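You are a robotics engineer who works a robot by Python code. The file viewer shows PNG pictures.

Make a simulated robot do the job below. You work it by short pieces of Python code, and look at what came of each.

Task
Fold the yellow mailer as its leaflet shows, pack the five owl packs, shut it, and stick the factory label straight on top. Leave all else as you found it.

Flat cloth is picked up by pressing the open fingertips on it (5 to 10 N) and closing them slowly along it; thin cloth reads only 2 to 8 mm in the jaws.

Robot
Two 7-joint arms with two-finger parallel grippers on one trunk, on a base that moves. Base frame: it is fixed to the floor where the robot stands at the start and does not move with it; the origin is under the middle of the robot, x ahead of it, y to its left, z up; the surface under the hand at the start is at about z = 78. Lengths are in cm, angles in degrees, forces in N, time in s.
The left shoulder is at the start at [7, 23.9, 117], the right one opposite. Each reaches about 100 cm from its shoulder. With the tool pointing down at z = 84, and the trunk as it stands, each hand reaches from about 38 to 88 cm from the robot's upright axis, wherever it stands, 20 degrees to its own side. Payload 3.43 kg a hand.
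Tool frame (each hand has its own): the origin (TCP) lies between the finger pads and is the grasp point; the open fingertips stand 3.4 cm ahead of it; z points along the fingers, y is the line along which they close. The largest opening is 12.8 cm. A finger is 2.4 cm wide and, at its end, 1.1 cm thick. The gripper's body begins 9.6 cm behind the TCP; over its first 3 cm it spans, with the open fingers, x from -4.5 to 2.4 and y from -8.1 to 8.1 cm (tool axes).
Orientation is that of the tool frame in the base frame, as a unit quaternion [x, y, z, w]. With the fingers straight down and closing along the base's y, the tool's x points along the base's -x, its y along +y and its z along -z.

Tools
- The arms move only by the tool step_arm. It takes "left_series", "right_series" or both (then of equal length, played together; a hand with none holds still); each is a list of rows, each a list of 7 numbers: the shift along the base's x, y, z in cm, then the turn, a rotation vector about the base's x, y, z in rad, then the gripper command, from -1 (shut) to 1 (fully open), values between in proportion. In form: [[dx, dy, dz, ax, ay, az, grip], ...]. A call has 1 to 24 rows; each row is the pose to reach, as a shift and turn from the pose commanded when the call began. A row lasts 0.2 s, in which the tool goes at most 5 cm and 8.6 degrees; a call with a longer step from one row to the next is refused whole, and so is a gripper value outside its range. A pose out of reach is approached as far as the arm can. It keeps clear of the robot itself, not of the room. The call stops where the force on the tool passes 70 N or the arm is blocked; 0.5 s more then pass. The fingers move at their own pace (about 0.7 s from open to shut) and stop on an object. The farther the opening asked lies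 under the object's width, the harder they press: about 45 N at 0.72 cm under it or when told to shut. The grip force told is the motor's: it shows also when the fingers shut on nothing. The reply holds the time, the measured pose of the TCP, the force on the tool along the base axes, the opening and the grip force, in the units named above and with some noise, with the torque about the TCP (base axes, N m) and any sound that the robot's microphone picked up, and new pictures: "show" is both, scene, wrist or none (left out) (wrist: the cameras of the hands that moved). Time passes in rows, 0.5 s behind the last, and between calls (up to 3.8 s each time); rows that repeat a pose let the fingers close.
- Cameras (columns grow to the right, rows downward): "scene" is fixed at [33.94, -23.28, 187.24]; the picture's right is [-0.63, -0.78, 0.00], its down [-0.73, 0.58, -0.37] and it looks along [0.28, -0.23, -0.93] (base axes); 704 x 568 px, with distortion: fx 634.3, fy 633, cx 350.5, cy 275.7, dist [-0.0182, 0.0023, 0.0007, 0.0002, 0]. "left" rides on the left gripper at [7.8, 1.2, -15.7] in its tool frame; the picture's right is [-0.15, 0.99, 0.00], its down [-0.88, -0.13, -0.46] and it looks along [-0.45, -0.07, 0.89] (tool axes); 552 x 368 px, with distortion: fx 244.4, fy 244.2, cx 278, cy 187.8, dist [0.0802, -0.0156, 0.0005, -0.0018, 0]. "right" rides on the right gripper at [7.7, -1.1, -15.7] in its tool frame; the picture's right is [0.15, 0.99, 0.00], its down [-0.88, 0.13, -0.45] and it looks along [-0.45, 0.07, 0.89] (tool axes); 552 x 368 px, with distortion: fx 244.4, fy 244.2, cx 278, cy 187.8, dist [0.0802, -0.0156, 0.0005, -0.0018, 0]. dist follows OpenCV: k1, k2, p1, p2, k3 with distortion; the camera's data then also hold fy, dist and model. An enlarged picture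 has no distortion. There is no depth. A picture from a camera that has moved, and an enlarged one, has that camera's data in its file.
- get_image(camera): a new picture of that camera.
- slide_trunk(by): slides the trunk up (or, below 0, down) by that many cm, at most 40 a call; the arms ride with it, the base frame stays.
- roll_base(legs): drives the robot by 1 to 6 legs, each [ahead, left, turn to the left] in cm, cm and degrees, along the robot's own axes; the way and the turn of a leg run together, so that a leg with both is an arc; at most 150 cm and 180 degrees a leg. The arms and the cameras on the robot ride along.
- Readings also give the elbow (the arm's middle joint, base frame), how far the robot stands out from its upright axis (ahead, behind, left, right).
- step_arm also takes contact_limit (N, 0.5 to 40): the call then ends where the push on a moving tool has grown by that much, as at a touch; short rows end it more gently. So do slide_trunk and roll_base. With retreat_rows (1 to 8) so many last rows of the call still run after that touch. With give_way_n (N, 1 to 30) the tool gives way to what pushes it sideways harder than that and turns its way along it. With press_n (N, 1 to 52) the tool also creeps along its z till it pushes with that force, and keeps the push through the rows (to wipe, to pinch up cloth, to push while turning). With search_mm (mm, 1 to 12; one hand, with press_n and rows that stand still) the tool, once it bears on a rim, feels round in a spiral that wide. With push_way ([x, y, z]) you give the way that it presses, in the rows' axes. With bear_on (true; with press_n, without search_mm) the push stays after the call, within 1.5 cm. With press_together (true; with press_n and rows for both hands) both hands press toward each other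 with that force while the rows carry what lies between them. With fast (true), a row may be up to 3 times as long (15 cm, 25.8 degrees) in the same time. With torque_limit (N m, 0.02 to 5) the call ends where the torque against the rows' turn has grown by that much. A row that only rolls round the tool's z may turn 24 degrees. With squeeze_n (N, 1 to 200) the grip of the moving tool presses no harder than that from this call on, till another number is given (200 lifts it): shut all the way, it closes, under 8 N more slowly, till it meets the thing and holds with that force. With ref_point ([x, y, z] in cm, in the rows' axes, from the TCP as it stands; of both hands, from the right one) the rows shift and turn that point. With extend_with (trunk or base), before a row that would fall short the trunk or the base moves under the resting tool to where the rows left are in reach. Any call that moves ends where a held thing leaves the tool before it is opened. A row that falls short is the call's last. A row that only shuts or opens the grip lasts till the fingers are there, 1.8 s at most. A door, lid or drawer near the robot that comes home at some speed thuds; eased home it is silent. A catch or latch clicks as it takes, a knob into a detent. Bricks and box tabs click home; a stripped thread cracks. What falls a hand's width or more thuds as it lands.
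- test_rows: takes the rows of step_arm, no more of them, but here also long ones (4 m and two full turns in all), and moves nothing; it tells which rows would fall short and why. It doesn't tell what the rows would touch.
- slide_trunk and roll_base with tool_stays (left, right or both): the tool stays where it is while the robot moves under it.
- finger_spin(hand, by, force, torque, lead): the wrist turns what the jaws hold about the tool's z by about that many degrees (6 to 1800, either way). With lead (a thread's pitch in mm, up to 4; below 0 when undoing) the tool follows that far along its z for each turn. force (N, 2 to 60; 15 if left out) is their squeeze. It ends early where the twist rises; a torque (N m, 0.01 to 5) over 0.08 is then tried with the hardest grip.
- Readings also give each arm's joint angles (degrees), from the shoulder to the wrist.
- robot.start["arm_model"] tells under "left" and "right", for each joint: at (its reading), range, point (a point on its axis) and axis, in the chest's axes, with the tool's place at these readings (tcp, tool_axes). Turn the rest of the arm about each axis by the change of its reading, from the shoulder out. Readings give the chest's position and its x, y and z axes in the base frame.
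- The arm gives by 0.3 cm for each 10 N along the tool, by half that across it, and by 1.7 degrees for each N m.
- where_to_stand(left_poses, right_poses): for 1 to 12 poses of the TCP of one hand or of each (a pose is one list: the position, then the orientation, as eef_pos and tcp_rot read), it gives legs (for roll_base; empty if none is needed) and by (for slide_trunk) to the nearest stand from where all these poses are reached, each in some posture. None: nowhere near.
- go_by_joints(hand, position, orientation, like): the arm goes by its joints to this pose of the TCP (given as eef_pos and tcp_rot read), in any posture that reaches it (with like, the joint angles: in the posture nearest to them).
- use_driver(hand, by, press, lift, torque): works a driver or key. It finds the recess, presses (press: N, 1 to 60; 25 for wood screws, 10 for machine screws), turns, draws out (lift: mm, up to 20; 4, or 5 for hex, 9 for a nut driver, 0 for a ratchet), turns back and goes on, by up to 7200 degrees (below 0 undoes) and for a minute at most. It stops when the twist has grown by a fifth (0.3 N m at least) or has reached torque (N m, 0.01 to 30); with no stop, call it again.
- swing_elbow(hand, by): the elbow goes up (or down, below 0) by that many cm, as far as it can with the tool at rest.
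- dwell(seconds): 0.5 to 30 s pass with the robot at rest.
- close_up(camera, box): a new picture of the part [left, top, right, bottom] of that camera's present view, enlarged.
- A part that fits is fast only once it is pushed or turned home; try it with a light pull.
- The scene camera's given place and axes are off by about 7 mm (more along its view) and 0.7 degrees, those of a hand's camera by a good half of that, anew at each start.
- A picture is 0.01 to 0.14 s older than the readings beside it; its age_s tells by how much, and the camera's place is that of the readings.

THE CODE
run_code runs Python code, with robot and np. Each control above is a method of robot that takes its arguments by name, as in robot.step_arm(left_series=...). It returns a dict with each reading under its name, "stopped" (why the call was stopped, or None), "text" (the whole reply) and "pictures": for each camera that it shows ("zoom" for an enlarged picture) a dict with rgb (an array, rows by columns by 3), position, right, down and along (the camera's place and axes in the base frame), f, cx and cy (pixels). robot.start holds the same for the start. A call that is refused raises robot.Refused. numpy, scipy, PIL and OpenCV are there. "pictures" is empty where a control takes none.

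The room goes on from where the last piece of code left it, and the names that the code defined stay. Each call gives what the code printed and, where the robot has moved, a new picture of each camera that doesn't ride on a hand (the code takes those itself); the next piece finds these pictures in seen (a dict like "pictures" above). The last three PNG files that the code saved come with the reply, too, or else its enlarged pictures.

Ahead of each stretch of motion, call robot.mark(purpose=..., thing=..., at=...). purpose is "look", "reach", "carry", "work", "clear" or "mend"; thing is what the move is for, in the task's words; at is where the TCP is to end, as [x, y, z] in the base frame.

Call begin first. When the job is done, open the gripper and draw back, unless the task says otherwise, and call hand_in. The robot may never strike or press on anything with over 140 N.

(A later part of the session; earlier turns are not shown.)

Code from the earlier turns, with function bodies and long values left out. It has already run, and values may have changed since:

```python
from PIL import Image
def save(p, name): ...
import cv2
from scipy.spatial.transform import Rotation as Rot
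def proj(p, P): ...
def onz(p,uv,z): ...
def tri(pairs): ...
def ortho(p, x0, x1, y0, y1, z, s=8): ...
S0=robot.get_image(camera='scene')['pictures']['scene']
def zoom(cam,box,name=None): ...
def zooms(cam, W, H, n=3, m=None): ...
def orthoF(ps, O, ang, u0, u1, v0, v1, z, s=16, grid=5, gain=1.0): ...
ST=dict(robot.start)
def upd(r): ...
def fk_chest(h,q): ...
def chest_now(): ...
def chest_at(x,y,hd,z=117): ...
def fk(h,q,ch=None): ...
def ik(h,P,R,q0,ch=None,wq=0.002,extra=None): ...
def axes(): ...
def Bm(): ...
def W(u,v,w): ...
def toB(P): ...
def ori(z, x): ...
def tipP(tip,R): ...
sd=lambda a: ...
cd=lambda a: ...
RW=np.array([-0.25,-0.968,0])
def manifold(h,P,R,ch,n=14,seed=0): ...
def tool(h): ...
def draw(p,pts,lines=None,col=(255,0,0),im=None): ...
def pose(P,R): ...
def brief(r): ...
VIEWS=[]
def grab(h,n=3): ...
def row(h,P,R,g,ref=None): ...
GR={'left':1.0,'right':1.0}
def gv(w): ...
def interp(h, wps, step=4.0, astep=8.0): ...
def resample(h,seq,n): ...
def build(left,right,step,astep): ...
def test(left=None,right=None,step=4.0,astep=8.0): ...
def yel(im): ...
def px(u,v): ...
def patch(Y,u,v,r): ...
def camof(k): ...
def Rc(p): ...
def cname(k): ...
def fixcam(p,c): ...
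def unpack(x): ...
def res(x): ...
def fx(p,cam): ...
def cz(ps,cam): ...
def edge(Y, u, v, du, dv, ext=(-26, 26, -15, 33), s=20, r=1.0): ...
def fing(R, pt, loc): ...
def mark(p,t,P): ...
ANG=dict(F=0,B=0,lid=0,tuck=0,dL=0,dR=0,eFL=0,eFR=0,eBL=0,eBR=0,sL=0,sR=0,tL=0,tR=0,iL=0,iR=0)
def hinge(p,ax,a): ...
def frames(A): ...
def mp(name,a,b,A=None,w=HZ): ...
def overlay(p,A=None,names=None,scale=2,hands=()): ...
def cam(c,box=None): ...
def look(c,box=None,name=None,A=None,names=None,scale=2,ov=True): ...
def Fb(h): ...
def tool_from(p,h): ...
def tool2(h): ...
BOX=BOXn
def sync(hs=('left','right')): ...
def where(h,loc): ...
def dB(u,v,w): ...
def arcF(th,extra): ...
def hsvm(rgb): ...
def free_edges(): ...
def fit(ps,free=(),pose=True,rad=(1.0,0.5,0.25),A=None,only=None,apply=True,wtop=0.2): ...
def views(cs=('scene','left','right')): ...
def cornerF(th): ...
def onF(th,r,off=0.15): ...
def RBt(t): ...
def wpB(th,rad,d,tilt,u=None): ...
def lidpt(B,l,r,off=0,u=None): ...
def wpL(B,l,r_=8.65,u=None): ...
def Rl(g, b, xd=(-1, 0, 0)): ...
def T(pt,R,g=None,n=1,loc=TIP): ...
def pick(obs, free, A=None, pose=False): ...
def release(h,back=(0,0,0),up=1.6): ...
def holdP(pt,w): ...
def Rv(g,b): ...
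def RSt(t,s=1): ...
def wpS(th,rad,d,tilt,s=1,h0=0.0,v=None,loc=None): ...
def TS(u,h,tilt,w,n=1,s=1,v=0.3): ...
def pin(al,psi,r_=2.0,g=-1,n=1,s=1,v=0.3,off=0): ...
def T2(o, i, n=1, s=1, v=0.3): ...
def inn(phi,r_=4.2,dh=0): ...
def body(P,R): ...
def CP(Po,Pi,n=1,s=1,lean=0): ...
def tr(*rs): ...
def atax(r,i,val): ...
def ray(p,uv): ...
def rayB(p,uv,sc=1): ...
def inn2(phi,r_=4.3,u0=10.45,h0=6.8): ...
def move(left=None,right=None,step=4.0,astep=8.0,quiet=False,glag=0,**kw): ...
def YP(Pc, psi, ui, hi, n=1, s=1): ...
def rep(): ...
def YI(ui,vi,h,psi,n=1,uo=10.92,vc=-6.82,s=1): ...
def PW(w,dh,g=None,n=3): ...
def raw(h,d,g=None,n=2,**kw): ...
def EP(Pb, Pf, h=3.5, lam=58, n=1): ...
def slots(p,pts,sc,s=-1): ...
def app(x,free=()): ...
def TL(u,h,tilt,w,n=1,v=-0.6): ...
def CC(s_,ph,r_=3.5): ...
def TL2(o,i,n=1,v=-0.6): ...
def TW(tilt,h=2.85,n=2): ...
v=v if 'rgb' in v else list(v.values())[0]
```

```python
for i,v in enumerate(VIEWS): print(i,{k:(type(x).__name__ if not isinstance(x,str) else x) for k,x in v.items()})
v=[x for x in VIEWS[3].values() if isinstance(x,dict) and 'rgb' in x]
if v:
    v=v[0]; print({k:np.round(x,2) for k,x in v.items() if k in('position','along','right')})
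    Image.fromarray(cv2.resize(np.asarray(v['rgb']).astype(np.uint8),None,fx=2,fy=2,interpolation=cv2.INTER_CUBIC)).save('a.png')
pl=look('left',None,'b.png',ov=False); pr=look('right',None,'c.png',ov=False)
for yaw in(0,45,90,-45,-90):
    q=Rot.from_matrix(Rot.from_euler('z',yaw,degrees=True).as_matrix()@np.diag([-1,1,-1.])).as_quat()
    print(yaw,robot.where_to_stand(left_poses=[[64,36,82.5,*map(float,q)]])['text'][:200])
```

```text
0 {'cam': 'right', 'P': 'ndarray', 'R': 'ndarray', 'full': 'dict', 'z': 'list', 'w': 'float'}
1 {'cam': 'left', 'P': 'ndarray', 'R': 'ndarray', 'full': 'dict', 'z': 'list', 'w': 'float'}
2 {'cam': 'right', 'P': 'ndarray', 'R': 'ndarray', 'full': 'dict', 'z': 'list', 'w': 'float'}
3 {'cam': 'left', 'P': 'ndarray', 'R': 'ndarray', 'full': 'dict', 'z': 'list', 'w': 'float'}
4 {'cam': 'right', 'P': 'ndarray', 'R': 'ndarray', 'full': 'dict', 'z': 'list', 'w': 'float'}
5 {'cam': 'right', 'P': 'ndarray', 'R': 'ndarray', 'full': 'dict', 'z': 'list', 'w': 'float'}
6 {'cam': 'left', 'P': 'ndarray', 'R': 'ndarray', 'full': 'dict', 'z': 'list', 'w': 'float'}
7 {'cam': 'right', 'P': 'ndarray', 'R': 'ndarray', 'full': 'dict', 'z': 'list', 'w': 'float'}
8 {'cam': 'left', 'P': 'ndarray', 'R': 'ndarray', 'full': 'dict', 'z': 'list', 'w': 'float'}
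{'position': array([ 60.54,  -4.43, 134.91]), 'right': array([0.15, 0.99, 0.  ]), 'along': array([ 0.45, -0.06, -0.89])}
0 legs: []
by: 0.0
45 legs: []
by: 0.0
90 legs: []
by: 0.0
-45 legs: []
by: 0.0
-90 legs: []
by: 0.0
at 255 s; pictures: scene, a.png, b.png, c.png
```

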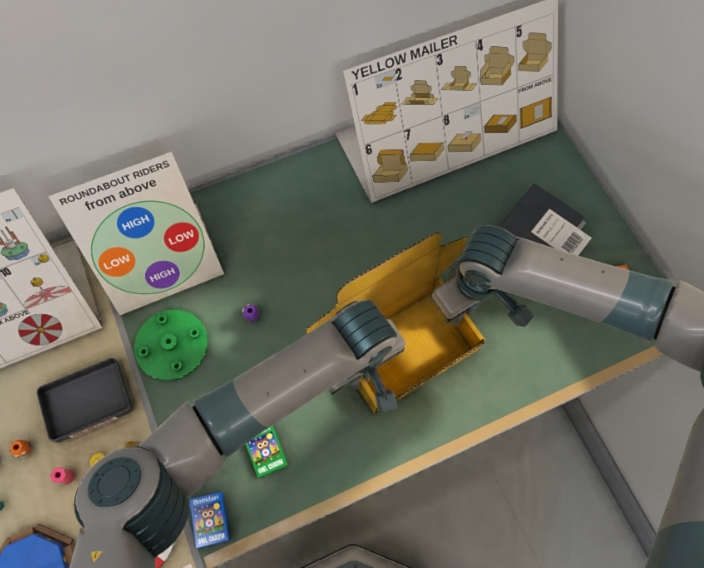

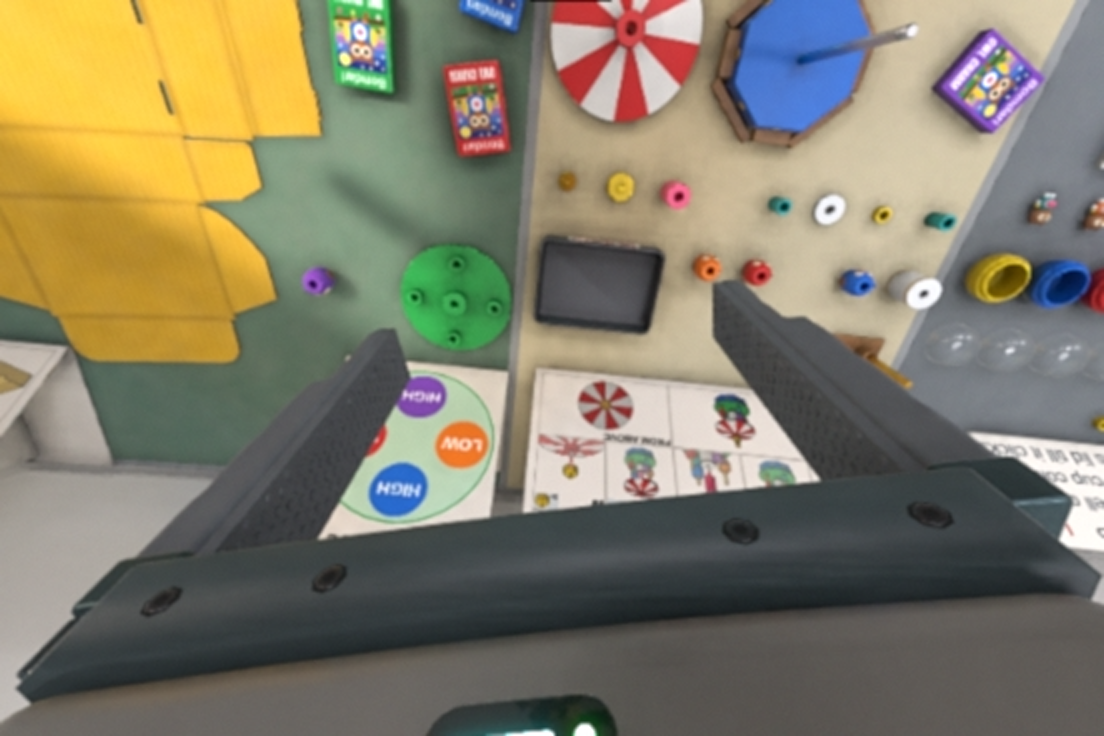

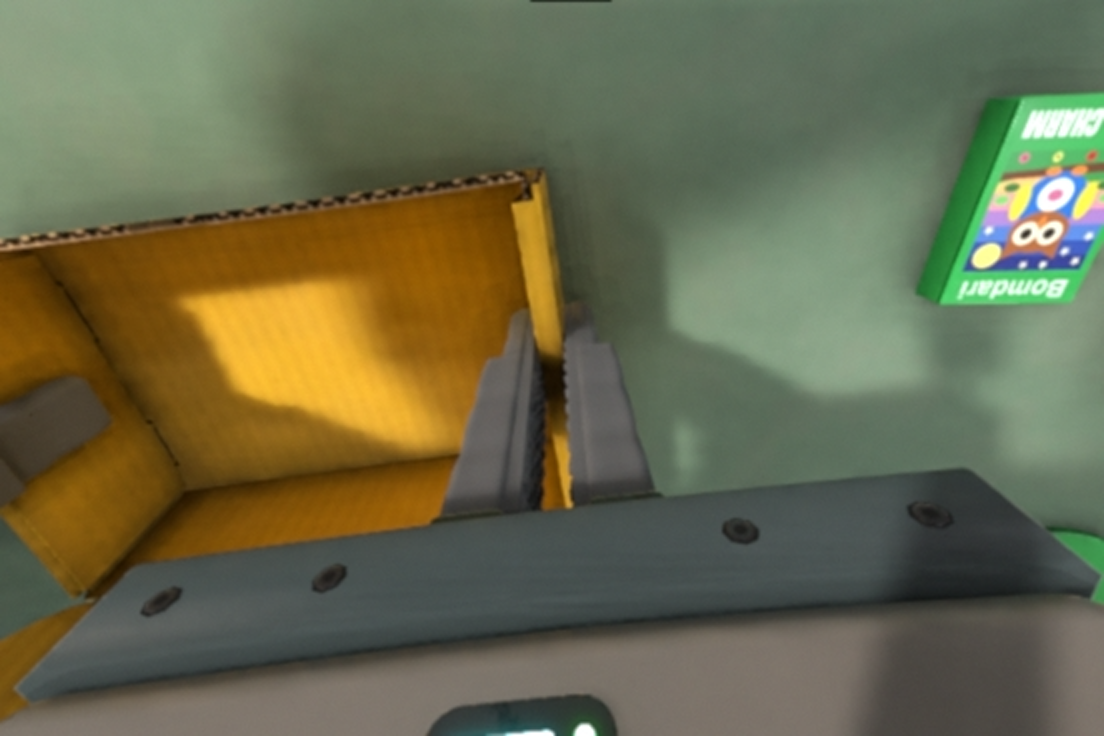

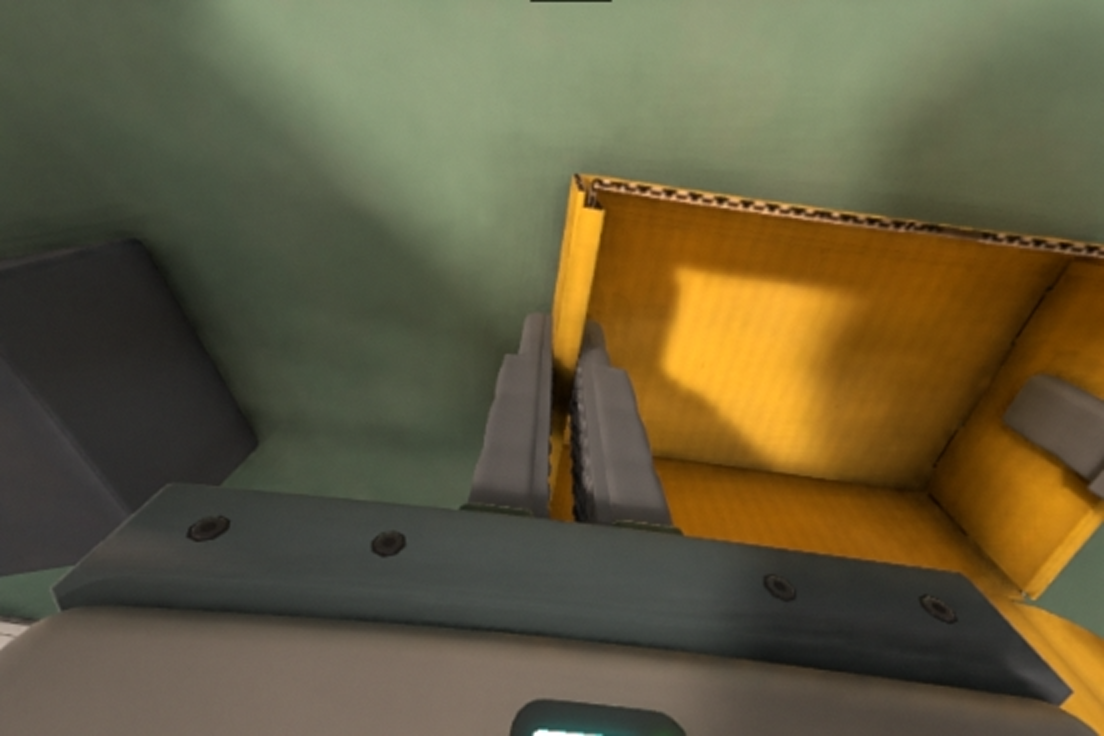

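```python
pl=look('left',[440,30,552,170],'a.png',ov=False,scale=2)
ps=look('scene',[170,410,310,560],'b.png',ov=False,scale=1.5)
ps2=look('scene',[480,175,660,320],'c.png',ov=False,scale=1.5)
```

```text
at 255 s; pictures: a.png, b.png, c.png
```

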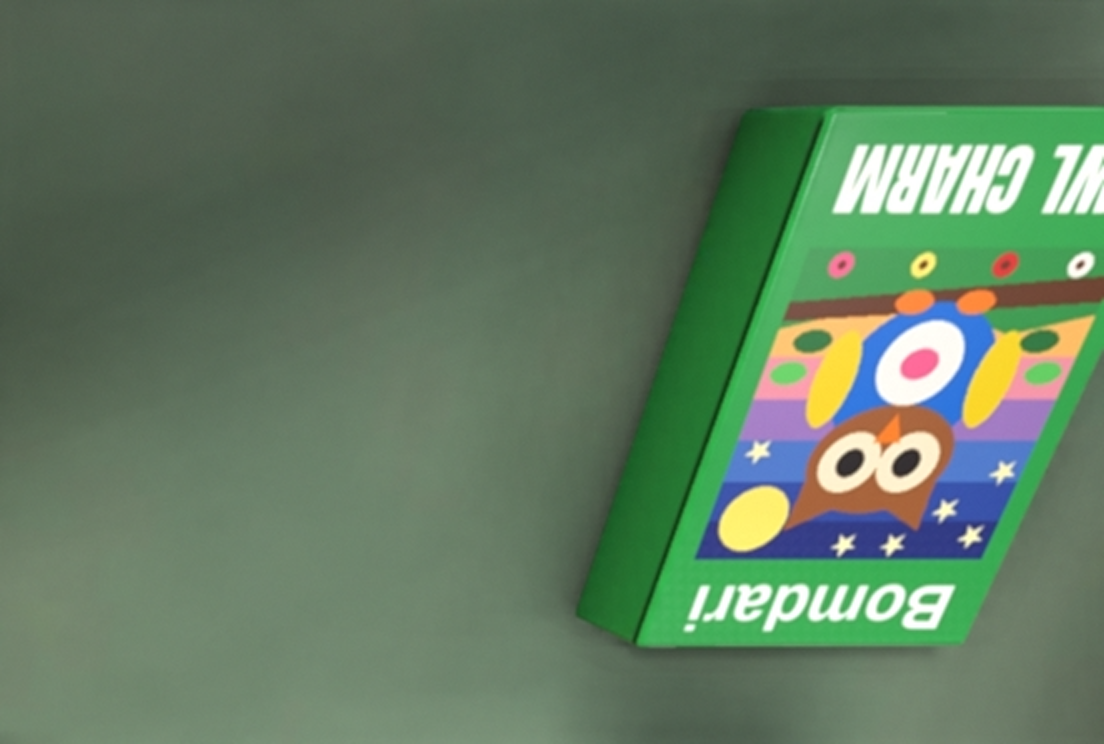

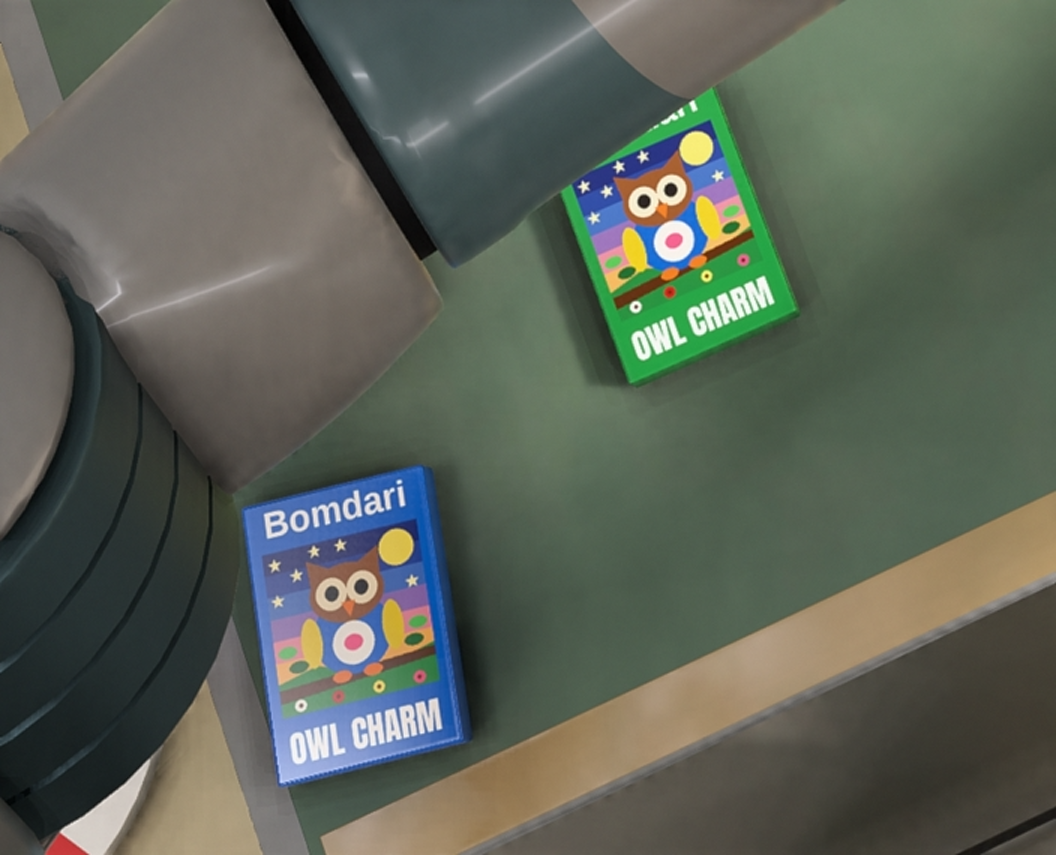

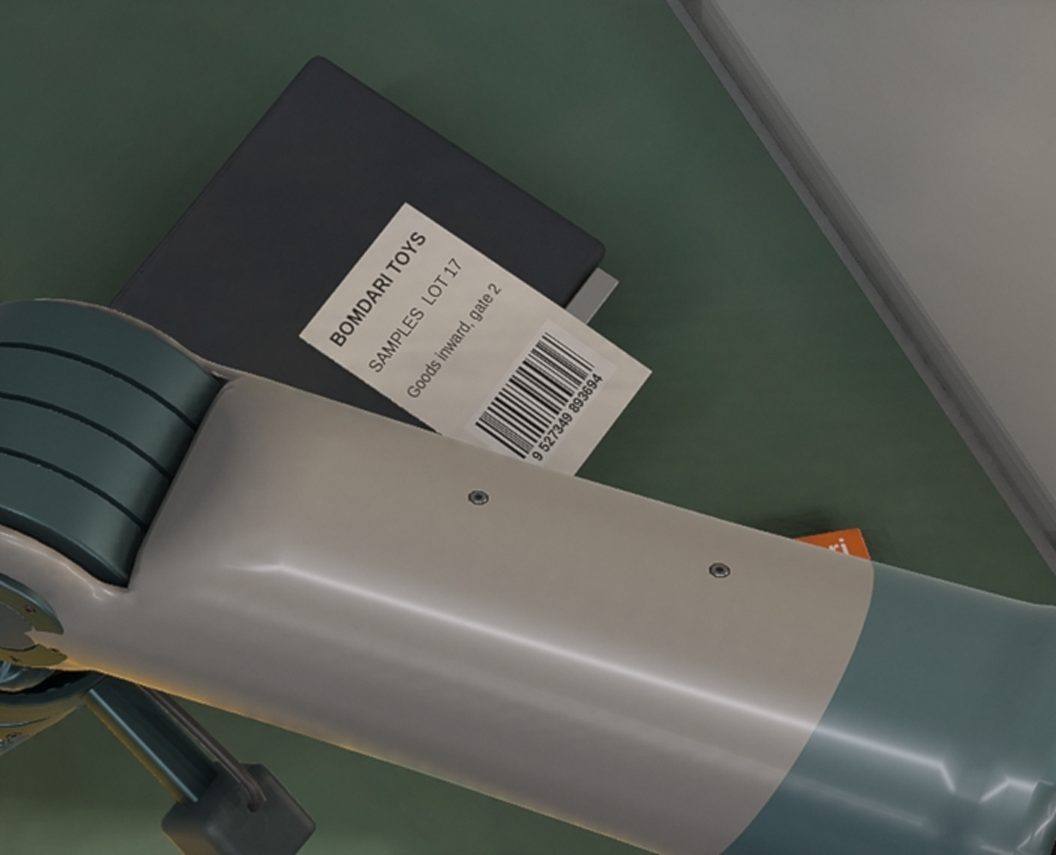

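```python
b1=atax(rayB(pl,(577,616),2),2,0); b2=atax(rayB(pl,(747,110),2),2,0); print(b1,b2,np.linalg.norm(b1-b2))
for H in(2.0,2.3,2.6): 
    t=[atax(rayB(pl,uv,2),2,H) for uv in[(635,646),(827,107),(964,645)]]; print(H,t,np.linalg.norm(t[0]-t[1]).round(2),np.linalg.norm(t[0]-t[2]).round(2))
print(type(S0), S0.keys() if isinstance(S0,dict) else len(S0))
s0=fx(robot.start['pictures']['scene'],'scene'); im=np.asarray(s0['rgb']).astype(np.uint8)
Image.fromarray(np.hstack([cv2.resize(im[410:560,160:310],None,fx=4,fy=4,interpolation=cv2.INTER_CUBIC),cv2.resize(im[220:370,540:690],None,fx=4,fy=4,interpolation=cv2.INTER_CUBIC)])).save('a.png')
print([ (np.asarray(z['rgb']).shape) for z in VIEWS[3]['z']])
```

```text
[-26.6    1.25   0.  ] [-27.74  -6.09   0.  ] 7.428001077005844
2.0 [array([-26.17,   1.02,   2.  ]), array([-27.26,  -6.15,   2.  ]), array([-31.18,   1.78,   2.  ])] 7.25 5.07
2.3 [array([-25.95,   0.88,   2.3 ]), array([-27.02,  -6.18,   2.3 ]), array([-30.88,   1.63,   2.3 ])] 7.14 4.99
2.6 [array([-25.73,   0.74,   2.6 ]), array([-26.78,  -6.21,   2.6 ]), array([-30.58,   1.48,   2.6 ])] 7.03 4.91
<class 'dict'> dict_keys(['position', 'right', 'down', 'along', 'f', 'cx', 'cy', 'fy', 'dist', 'model', 'age_s', 'rgb'])
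[(372, 552, 3), (372, 552, 3), (372, 552, 3), (372, 552, 3), (372, 552, 3), (372, 552, 3), (372, 552, 3), (372, 552, 3), (372, 552, 3)]
at 255 s; pictures: a.png
```

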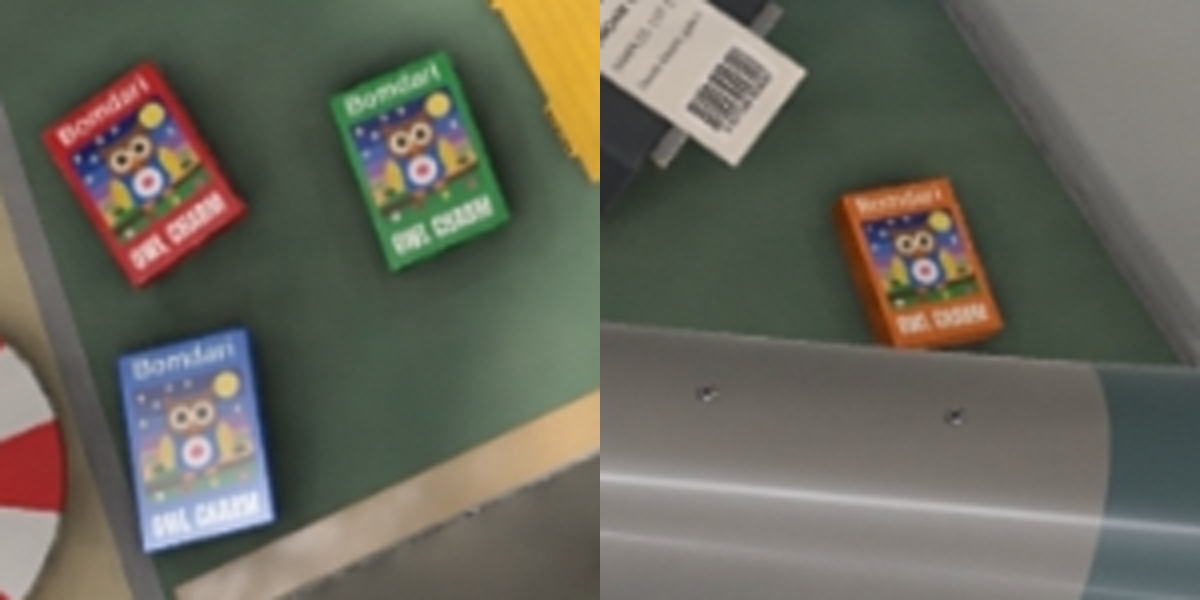

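```python
PH=1.6
def pk(p,pts,sc,off=(0,0),z=78+PH):
    # corners: head-left, head-right, foot-right, foot-left
    X=onz(p,(np.array(pts,float)+.5)/sc-.5+off,z); c=X.mean(0); L=(X[0]+X[1]-X[2]-X[3])/2; Wd=(X[1]+X[2]-X[0]-X[3])/2
    a=np.degrees(np.arctan2(L[1],L[0])); b=np.degrees(np.arctan2(Wd[1],Wd[0]))+90; b=a+(b-a+180)%360-180
    print(c.round(2),'box',toB(c).round(2),'L %.2f W %.2f ang %.1f %.1f'%(np.linalg.norm(L),np.linalg.norm(Wd),a,b)); return c,(2*a+b)/3
PK={}
PK['green']=pk(s0,[(331,96),(445,51),(510,212),(395,267)],4,(160,410))
PK['red']=pk(s0,[(42,130),(146,60),(240,208),(137,283)],4,(160,410))
PK['blue']=pk(s0,[(118,352),(243,328),(268,518),(143,552)],4,(160,410))
PK['orange']=pk(s0,[(246,193),(347,178),(402,325),(299,343)],4,(540,220))
pk(ps,[(243,509),(419,466),(458,738),(279,784)],1.5)
for uv in[(668,0),(1056,582),(712,0),(1056,520)]:
    X=onz(ps2,np.array([uv])/1.5,78); print(X.round(1),(X@RW).round(1))
print(BOX, PK['orange'][0]@RW)
```

```text
[ 51.97 -20.96  79.6 ] box [-29.58  -2.07   1.6 ] L 7.30 W 5.03 ang -15.0 -15.6
[ 58.75 -11.72  79.6 ] box [-39.59   3.52   1.6 ] L 7.47 W 4.94 ang -2.7 -3.1
[48.88 -7.54 79.6 ] box [-42.53  -6.78   1.6 ] L 7.42 W 4.99 ang -26.8 -26.5
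[ 34.58 -88.56  79.6 ] box [ 39.63 -11.05   1.6 ] L 7.40 W 4.89 ang -28.9 -29.5
[48.73 -7.54 79.6 ] box [-42.51  -6.93   1.6 ] L 7.33 W 5.00 ang -26.1 -25.7
[  53.8 -103.2   78. ] 86.5
[ 31.3 -96.9  78. ] 86.0
[  52.8 -104.4   78. ] 87.8
[ 32.7 -98.6  78. ] 87.3
{'O': array([ 50.403, -50.576,  78.   ]), 'ang': np.float64(-7.037861330572836)} 77.07891635811792
at 255 s; pictures: none, as the robot has not moved
```

```python
for uv in[(405,203),(651,371),(299,336),(619,283),(319,56),(606,250)]: print(toB(onz(ps2,np.array([uv])/1.5,86)).round(1))
def PP(c,a,h,w,n=1,lean=0):
    # fingertips h over the table, jaws across the pack; a: world angle of its long axis; lean: wrist to the left
    f=np.array([cd(a),sd(a),0]); l=np.array([-sd(a),cd(a),0]); z=-np.array([0,0,cd(lean)])-l*sd(lean); R=np.array([-f,np.cross(z,-f),z]).T
    return (np.array([c[0],c[1],78+h])-3.4*z,R,gv(w) if w>0 else -1,n)
def PB(u,v,h,w,n=1,lean=0): return PP(W(u,v,0),BOX['ang'],h,w,n,lean)
Pl,Rl_=tool2('left'); Pr,Rr_=tool2('right')
L=[(Pl,Rl_,gv(1.0),2),(Pl+[0,0,0.6],Rl_,gv(2.8),2),PB(-10.6,-0.6,8.5,3,2),PP(W(-18,-1.2,0),-10,10,6,2),PP(*PK['green'],6,7.5,4)]
Rw=[(Pr,Rr_,gv(1.0),2),(Pr+[0,0,0.6],Rr_,gv(2.8),2),PB(10.5,-0.4,8.5,3,2),PP(W(18,-6,0),-14,11.5,5,3,2),PP(W(31,-11,0),-24,11,7.5,4,4),PP(*PK['orange'],6,7.5,3,5)]
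test(left=L,right=Rw+[PP(*PK['orange'],0.35,7.5,2,5)])
q=np.array(ST['right_joint angles'])
for w_ in Rw[2:]+[PP(*PK['orange'],0.35,7.5,2,5)]:
    q,e1,e2,pts=ik('right',w_[0],w_[1],q); print(q.round(0),round(e1,2),(pts@RW).round(0),pts[:,2].round(0))
```

```text
[34.6  6.3  8. ]
[37.3 -2.1  8. ]
[29.   4.5  8. ]
[38.4  0.7  8. ]
[35.6 11.9  8. ]
[38.8  1.8  8. ]
test(18 rows): every row is in reach
[ 66.  63. -84.  99.  77. -77.  29.] 0.0 [19. 27. 38. 63. 60. 47. 47.] [130. 130. 128. 122. 119. 114. 108.]
[ 67.  73. -83. 102.  79. -78.  29.] 0.0 [19. 27. 39. 67. 65. 54. 54.] [130. 130. 129. 125. 122. 116. 111.]
[ 65.  80. -83.  90.  82. -74.  20.] 0.0 [19. 27. 39. 68. 70. 67. 67.] [130. 130. 129. 126. 123. 116. 110.]
[ 61.  75. -84.  69.  86. -68.   9.] 0.0 [19. 27. 39. 67. 72. 75. 75.] [130. 130. 129. 124. 120. 111. 105.]
[ 56.  71. -85.  63.  87. -62.   7.] 0.0 [19. 27. 39. 66. 71. 75. 75.] [130. 130. 128. 121. 116. 105. 100.]
at 255 s; pictures: scene
```

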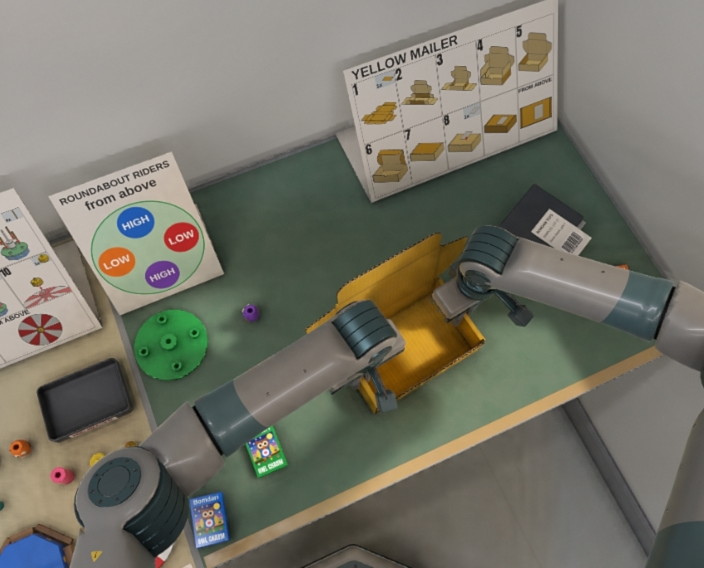

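```python
mark('clear','side walls of the yellow mailer',L[2][0])
r=move(left=L[:3],right=Rw[:3],quiet=True,squeeze_n=18)
mark('reach','green and orange owl packs',L[-1][0])
r=move(left=L[3:],right=Rw[3:])
def packov(p,cs,name,sc=2):
    im=cv2.resize(np.asarray(p['rgb']).astype(np.uint8),None,fx=sc,fy=sc,interpolation=cv2.INTER_CUBIC)
    for c,a in cs:
        f=np.array([cd(a),sd(a),0]); l=np.array([-sd(a),cd(a),0]); X=np.array([c+3.7*i*f+2.5*j*l for i,j in[(1,1),(1,-1),(-1,-1),(-1,1)]])
        if ((X-p['position'])@p['along']).min()>3 and np.linalg.norm(c-p['position'])<1.9*((c-p['position'])@p['along']): cv2.polylines(im,[(((proj(p,X)+.5)*sc-.5)*16).round().astype(np.int32)],True,(255,255,255),1,cv2.LINE_AA,4)
    Image.fromarray(im).save(name)
pl=cam('left'); pr=cam('right'); packov(pl,PK.values(),'a.png'); packov(pr,PK.values(),'b.png')
ANG.update(sL=90,tL=90,iL=90,sR=90,tR=90,iR=90,eFL=90,eBL=90,eFR=90,eBR=90)
ps=look('scene',[290,220,500,430],'c.png',scale=1.5)
```

```text
t=260.5 stop=None
 l tipB [-29.77  -2.04   6.11] zB [-0. -0. -1.] xB [-0.14 -0.99  0.  ] F [-0.3 -0.4  0. ] w 7.48 g 0 q [ 65  13 -90 104  65 -91  91] elb r-27 z112
 r tipB [ 39.5  -11.11   5.82] zB [ 0.08 -0.04 -1.  ] xB [-0.38 -0.93  0.  ] F [0.1 0.5 0.3] w 7.56 g 0 q [ 63  77 -86  72  85 -68  11] elb r68 z124
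 extra {"left joints allow a turn about the tool's z of": [270.0, -100.0], "right joints allow a turn about the tool's z of": [160.0, -180.0], 'stops so far': '1, the hardest at 115 N'}
at 261 s; pictures: scene, a.png, b.png, c.png
```

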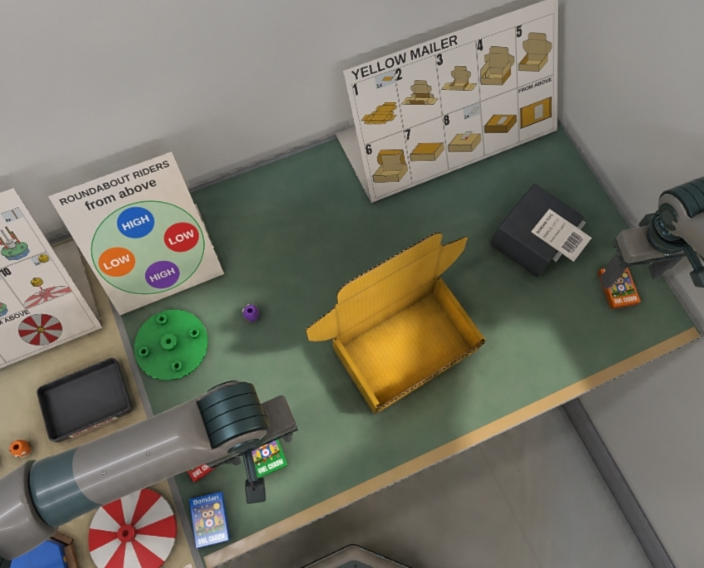

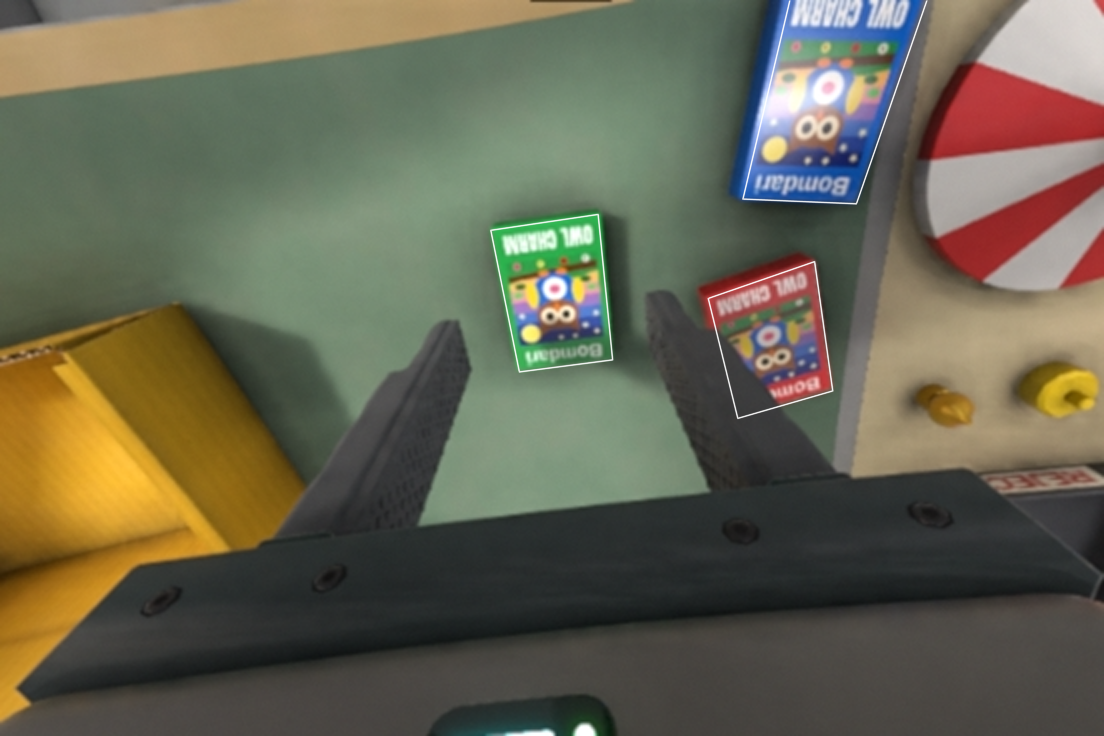

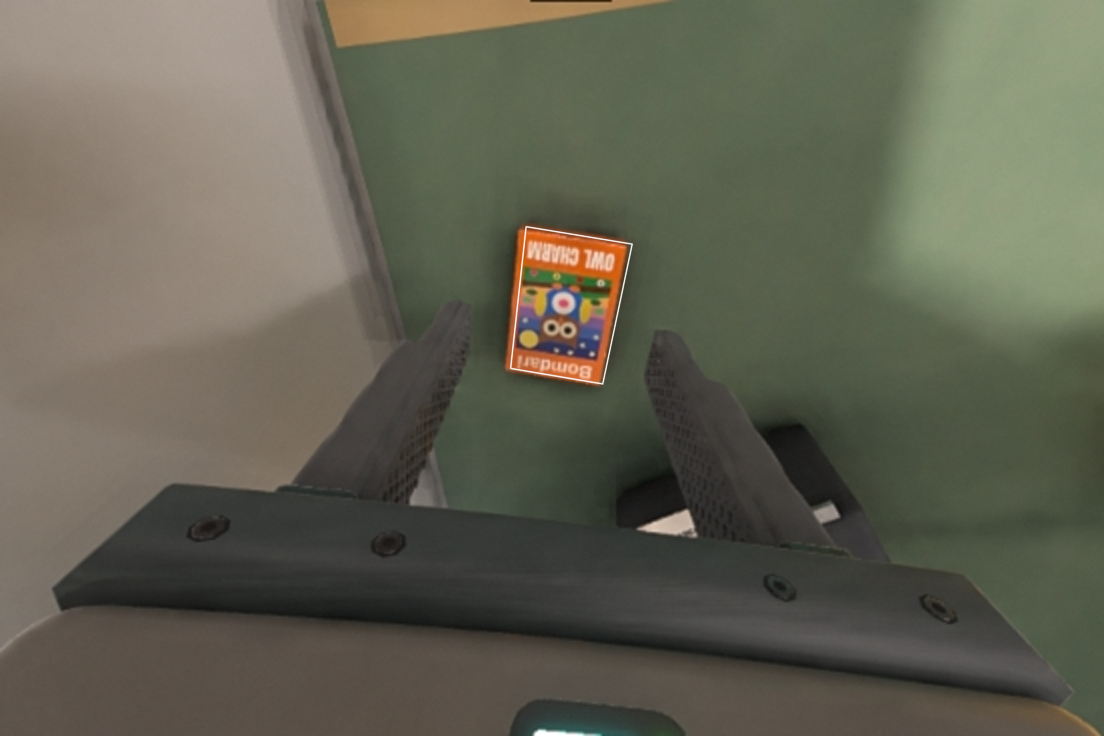

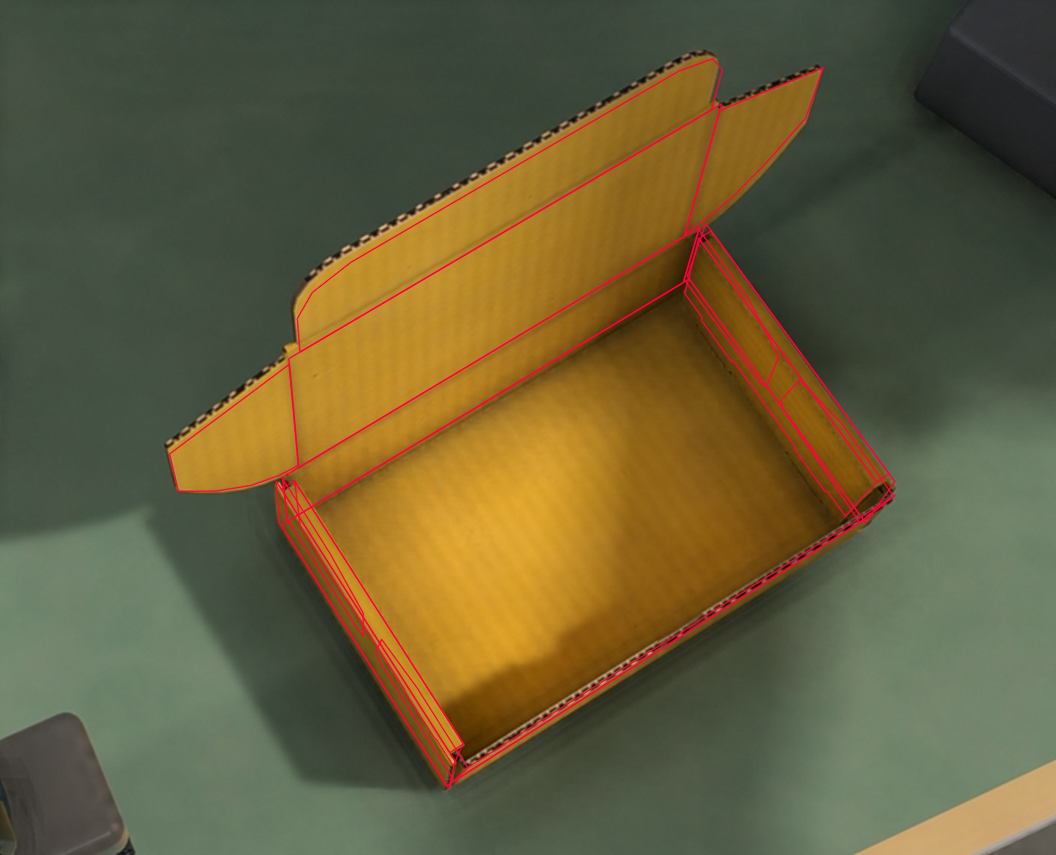

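```python
PK['orange']=(PK['orange'][0]+dB(0.1,0.05,0),PK['orange'][1])
def grab(c,a,lean=0,h=0.4): return [PP(c,a,2.2,7.2,2,lean),PP(c,a,h,6.6,2,lean),PP(c,a,h,0,3,lean)]
L=grab(*PK['green']); Rw=grab(*PK['orange'],3,0.5)
mark('reach','green and orange owl packs',L[-1][0])
r=move(left=L,right=Rw,squeeze_n=18)
ok=all(4.6<ST[h+'_gripper_width']<5.4 and ST[h+'_grip_force']>8 for h in('left','right'))
if ok:
    L=[PP(*PK['green'],4,0,2),PP(W(-21,-1,0),-12,8.8,0,3),PB(-8,0.4,8.8,0,4),PB(-3.5,0.6,7.2,0,2),PB(-3.5,0.6,1.3,0,3)]
    Rw=[PP(*PK['orange'],4,0,2,3),PP(W(34,-11,0),-26,9,0,3,3),PP(W(26,-8,0),-17,9,0,4,2),PP(W(21,-3.5,0),-10,9,0,5,1)]
    mark('carry','green and orange owl packs',PB(-3.5,0.6,0.65,0)[0])
    r=move(left=L,right=Rw)
    pl=look('left',None,'a.png'); pr=look('right',None,'b.png',ov=False)
```

```text
t=263.9 stop=None
 l tipB [-29.85  -1.99   0.51] zB [-0.   -0.01 -1.  ] xB [-0.14 -0.99  0.01] F [-0.1  0.6  0.2] w 5.05 g 16 q [ 61  12 -93  99  61 -86  88] elb r-27 z110
 r tipB [ 39.69 -10.95   0.47] zB [ 0.05 -0.02 -1.  ] xB [-0.38 -0.93  0.  ] F [ 0.7 -0.6  1.2] w 5.08 g 16 q [ 57  72 -85  63  90 -62   6] elb r67 z122
 extra {'left_mean force': [0.18, -0.16, -0.07], 'right_mean force': [-0.15, -0.12, 0.68], "left joints allow a turn about the tool's z of": [270.0, -110.0], "right joints allow a turn about the tool's z of": [160.0, -170.0], 'stops so far': '1, the hardest at 115 N'}
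!! left off by 6.70 cm 0.3 deg
!! right off by 3.91 cm 4.3 deg
t=266.8 stop=None
 l tipB [-5.1   0.55  7.8 ] zB [ 0. -0. -1.] xB [ 0. -1.  0.] F [ 0.  -0.3 -0.1] w 5.05 g 17 q [ 68 -23 -87  52  67 -87  84] elb r-1 z116
 r tipB [23.95 -6.13  8.99] zB [ 0.03 -0.01 -1.  ] xB [-0.13 -0.99  0.  ] F [ 0.5 -0.2 -0.1] w 5.08 g 16 q [ 66  75 -84  94  80 -74  20] elb r67 z125
 extra {'left hand out of reach, approached as far as the arm can': 'row 11 (row 11: joint 2 at its end (1 is at the shoulder); short by 1.7 cm and 0.0 degrees)', "left joints allow a turn about the tool's z of": [250.0, -90.0], "right joints allow a turn about the tool's z of": [150.0, -190.0], 'stops so far': '1, the hardest at 115 N'}
at 267 s; pictures: scene, a.png, b.png
```

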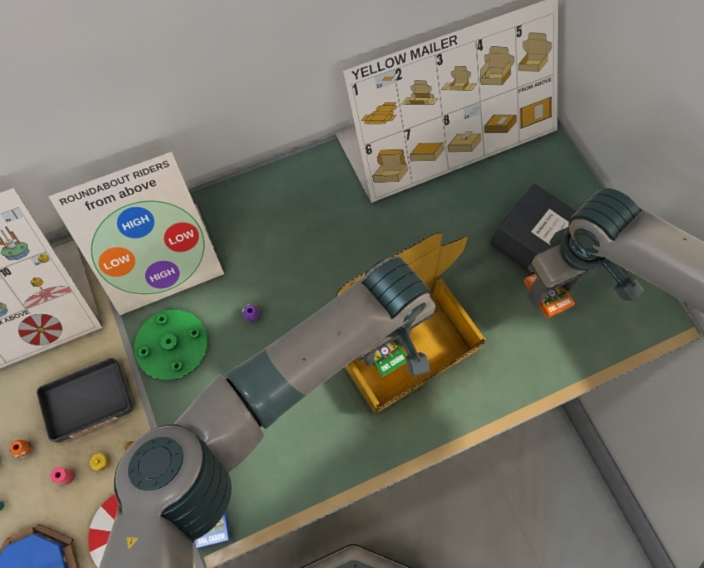

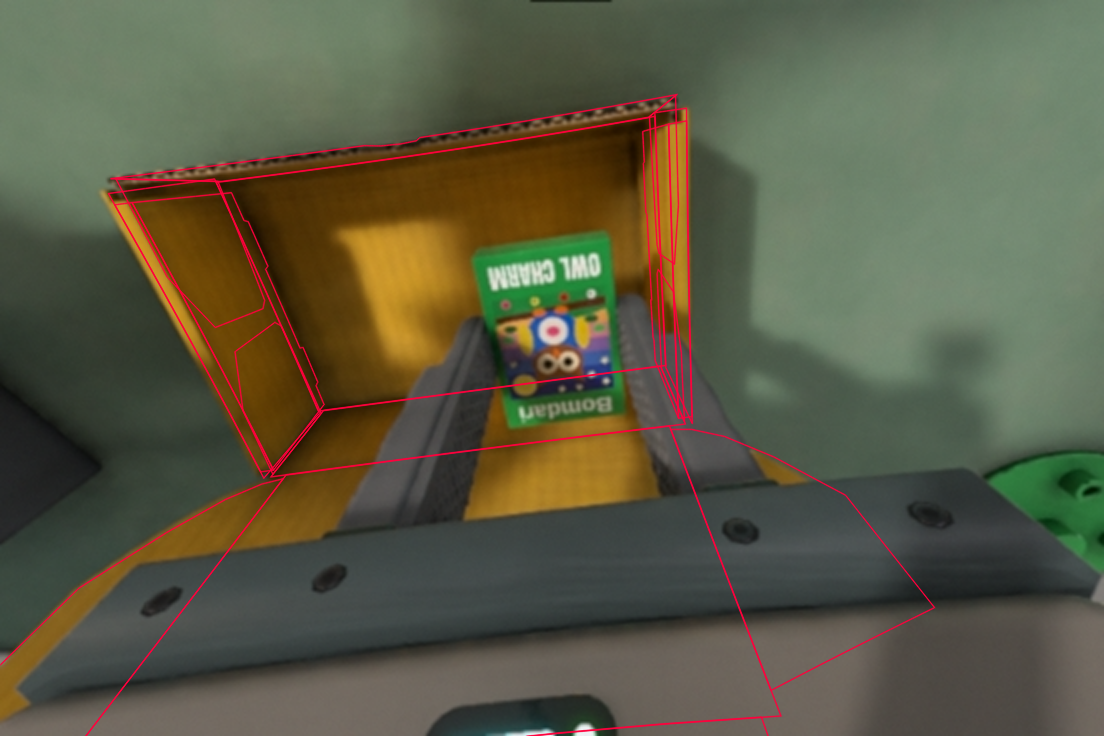

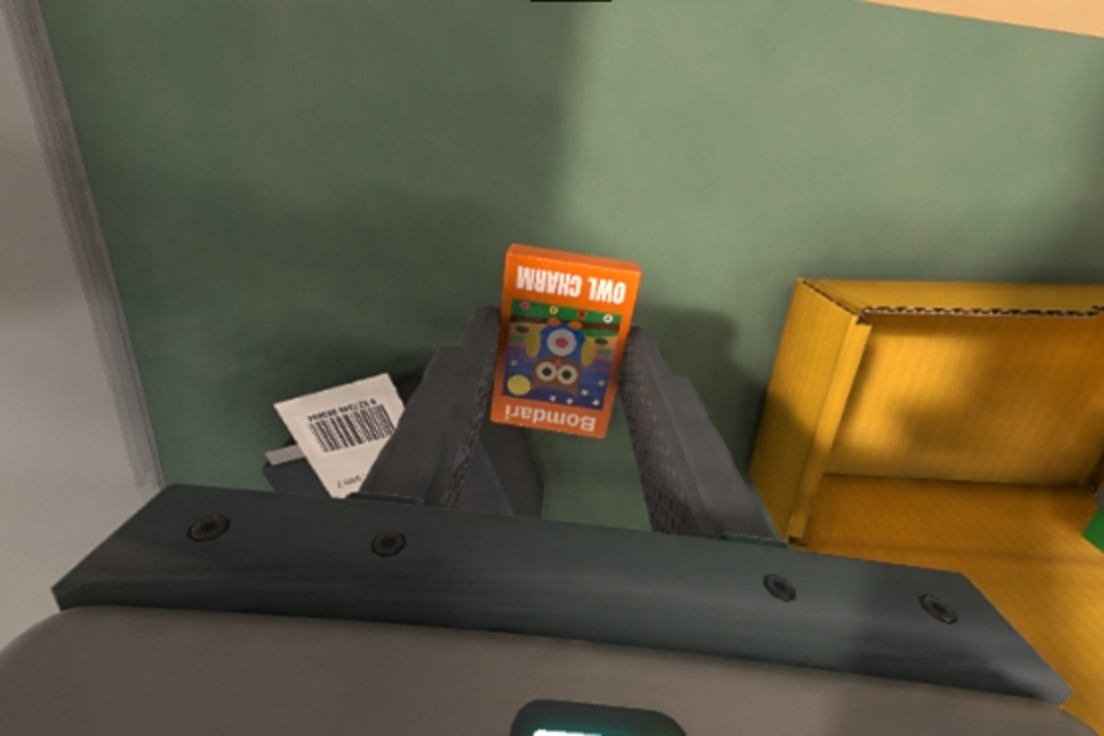

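```python
LAB=[cam('right',[120,170,230,260])]; Image.fromarray(cv2.resize(np.asarray(LAB[0]['rgb']).astype(np.uint8),None,fx=2,fy=2,interpolation=cv2.INTER_CUBIC)).save('a.png')
sync(); GR['left']=GR['right']=-1
for u in(-5.2,-4.6): test(left=[PB(u,0.6,5,0,2),PB(u,0.6,0.6,0,3)])
```

```text
test(5 rows): left hand would fall short: row 2, 3, 4, 5 (row 2: joint 2 at its end (1 is at the shoulder); short by 0.4 cm and 0.0 degrees; the last pose is in reach with the trunk moved by -10.0 cm; with extend_with the robot looks for a place from which the rows are in reach)
test(5 rows): left hand would fall short: row 1, 2, 3, 4, 5 (row 1: joint 2 at its end (1 is at the shoulder); short by 1.0 cm and 0.0 degrees; the last pose is in reach with the trunk moved by -15.0 cm; with extend_with the robot looks for a place from which the rows are in reach)
at 267 s; pictures: scene, a.png
```

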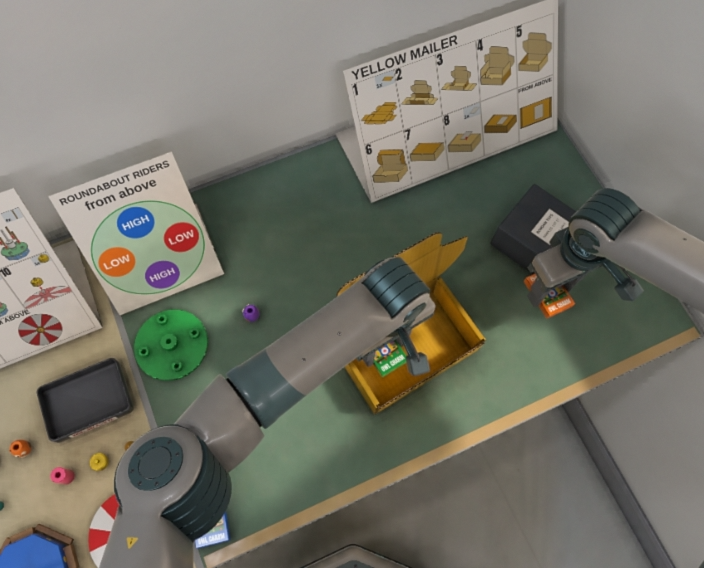

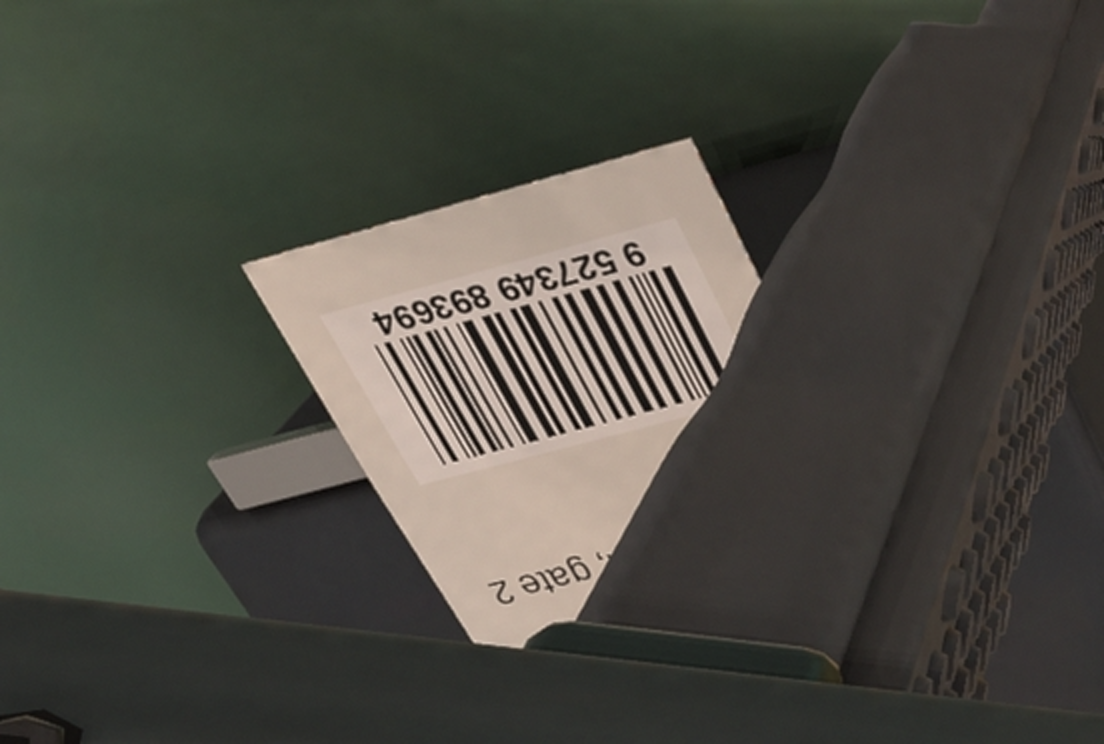

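```python
L=[PB(-5.7,1.2,5,0,2),PB(-5.8,1.5,1.2,0,3),PB(-7.0,1.5,1.2,0,2),PB(-15.5,1.5,1.2,0,6),PB(-16.8,1.5,1.2,0,2)]
if test(left=L):
    mark('carry','green owl pack and yellow mailer',L[-1][0])
    r=move(left=L)
    BOX['O']=W(-10.9,0,0)
    pl=look('left',None,'a.png'); ps=look('scene',[250,260,460,470],'c.png',scale=1.5); pr=look('right',None,'b.png')
```

```text
test(15 rows): left hand would fall short: row 4, 5 (row 4: joint 2 at its end (1 is at the shoulder); short by 0.5 cm and 0.0 degrees; another posture of the arm reaches the last pose; with extend_with the robot looks for a place from which the rows are in reach)
at 267 s; pictures: scene
```

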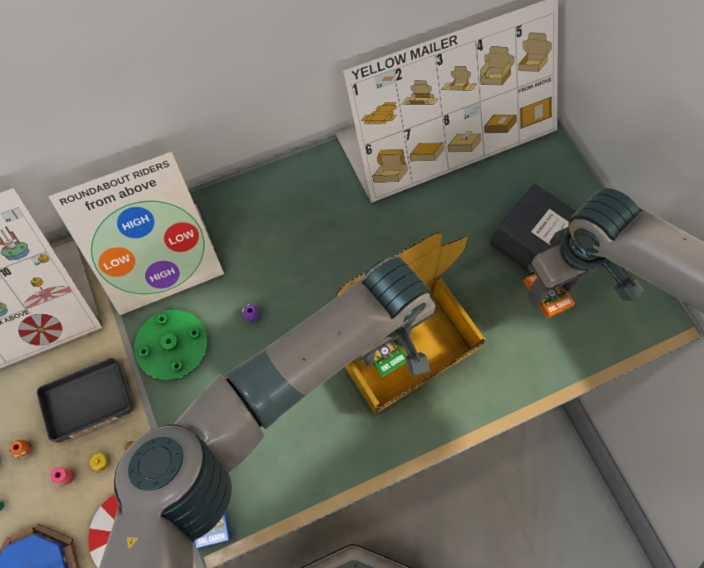

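```python
L=[PB(-5.7,0.8,4.6,0,2),PB(-6.4,1.3,2.6,0,2),PB(-8,1.5,1.4,0,2),PB(-16,1.5,1.2,0,5),PB(-17.4,1.5,1.2,0,2)]
if test(left=L):
    mark('carry','green owl pack and yellow mailer',L[-1][0])
    r=move(left=L)
    BOX['O']=W(-11.5,0,0)
    pl=look('left',None,'a.png'); ps=look('scene',[250,260,460,470],'c.png',scale=1.5); pr=look('right',None,'b.png')
```

```text
test(13 rows): every row is in reach
!! left off by 0.91 cm 0.5 deg
t=269.8 stop=None
 l tipB [-17.37   1.5    2.11] zB [-0.    0.01 -1.  ] xB [-0.   -1.   -0.01] F [ 7.8  0.5 19.8] w 5.02 g 16 q [ 63  -5 -90  75  63 -86  89] elb r-14 z111
 r tipB [24.03 -6.21  9.09] zB [ 0.03 -0.   -1.  ] xB [-0.13 -0.99  0.  ] F [0.1 0.3 0.9] w 5.08 g 16 q [ 66  75 -84  94  80 -74  20] elb r67 z125
 extra {"left joints allow a turn about the tool's z of": [260.0, -100.0], 'stops so far': '1, the hardest at 115 N'}
at 270 s; pictures: scene, a.png, c.png, b.png
```

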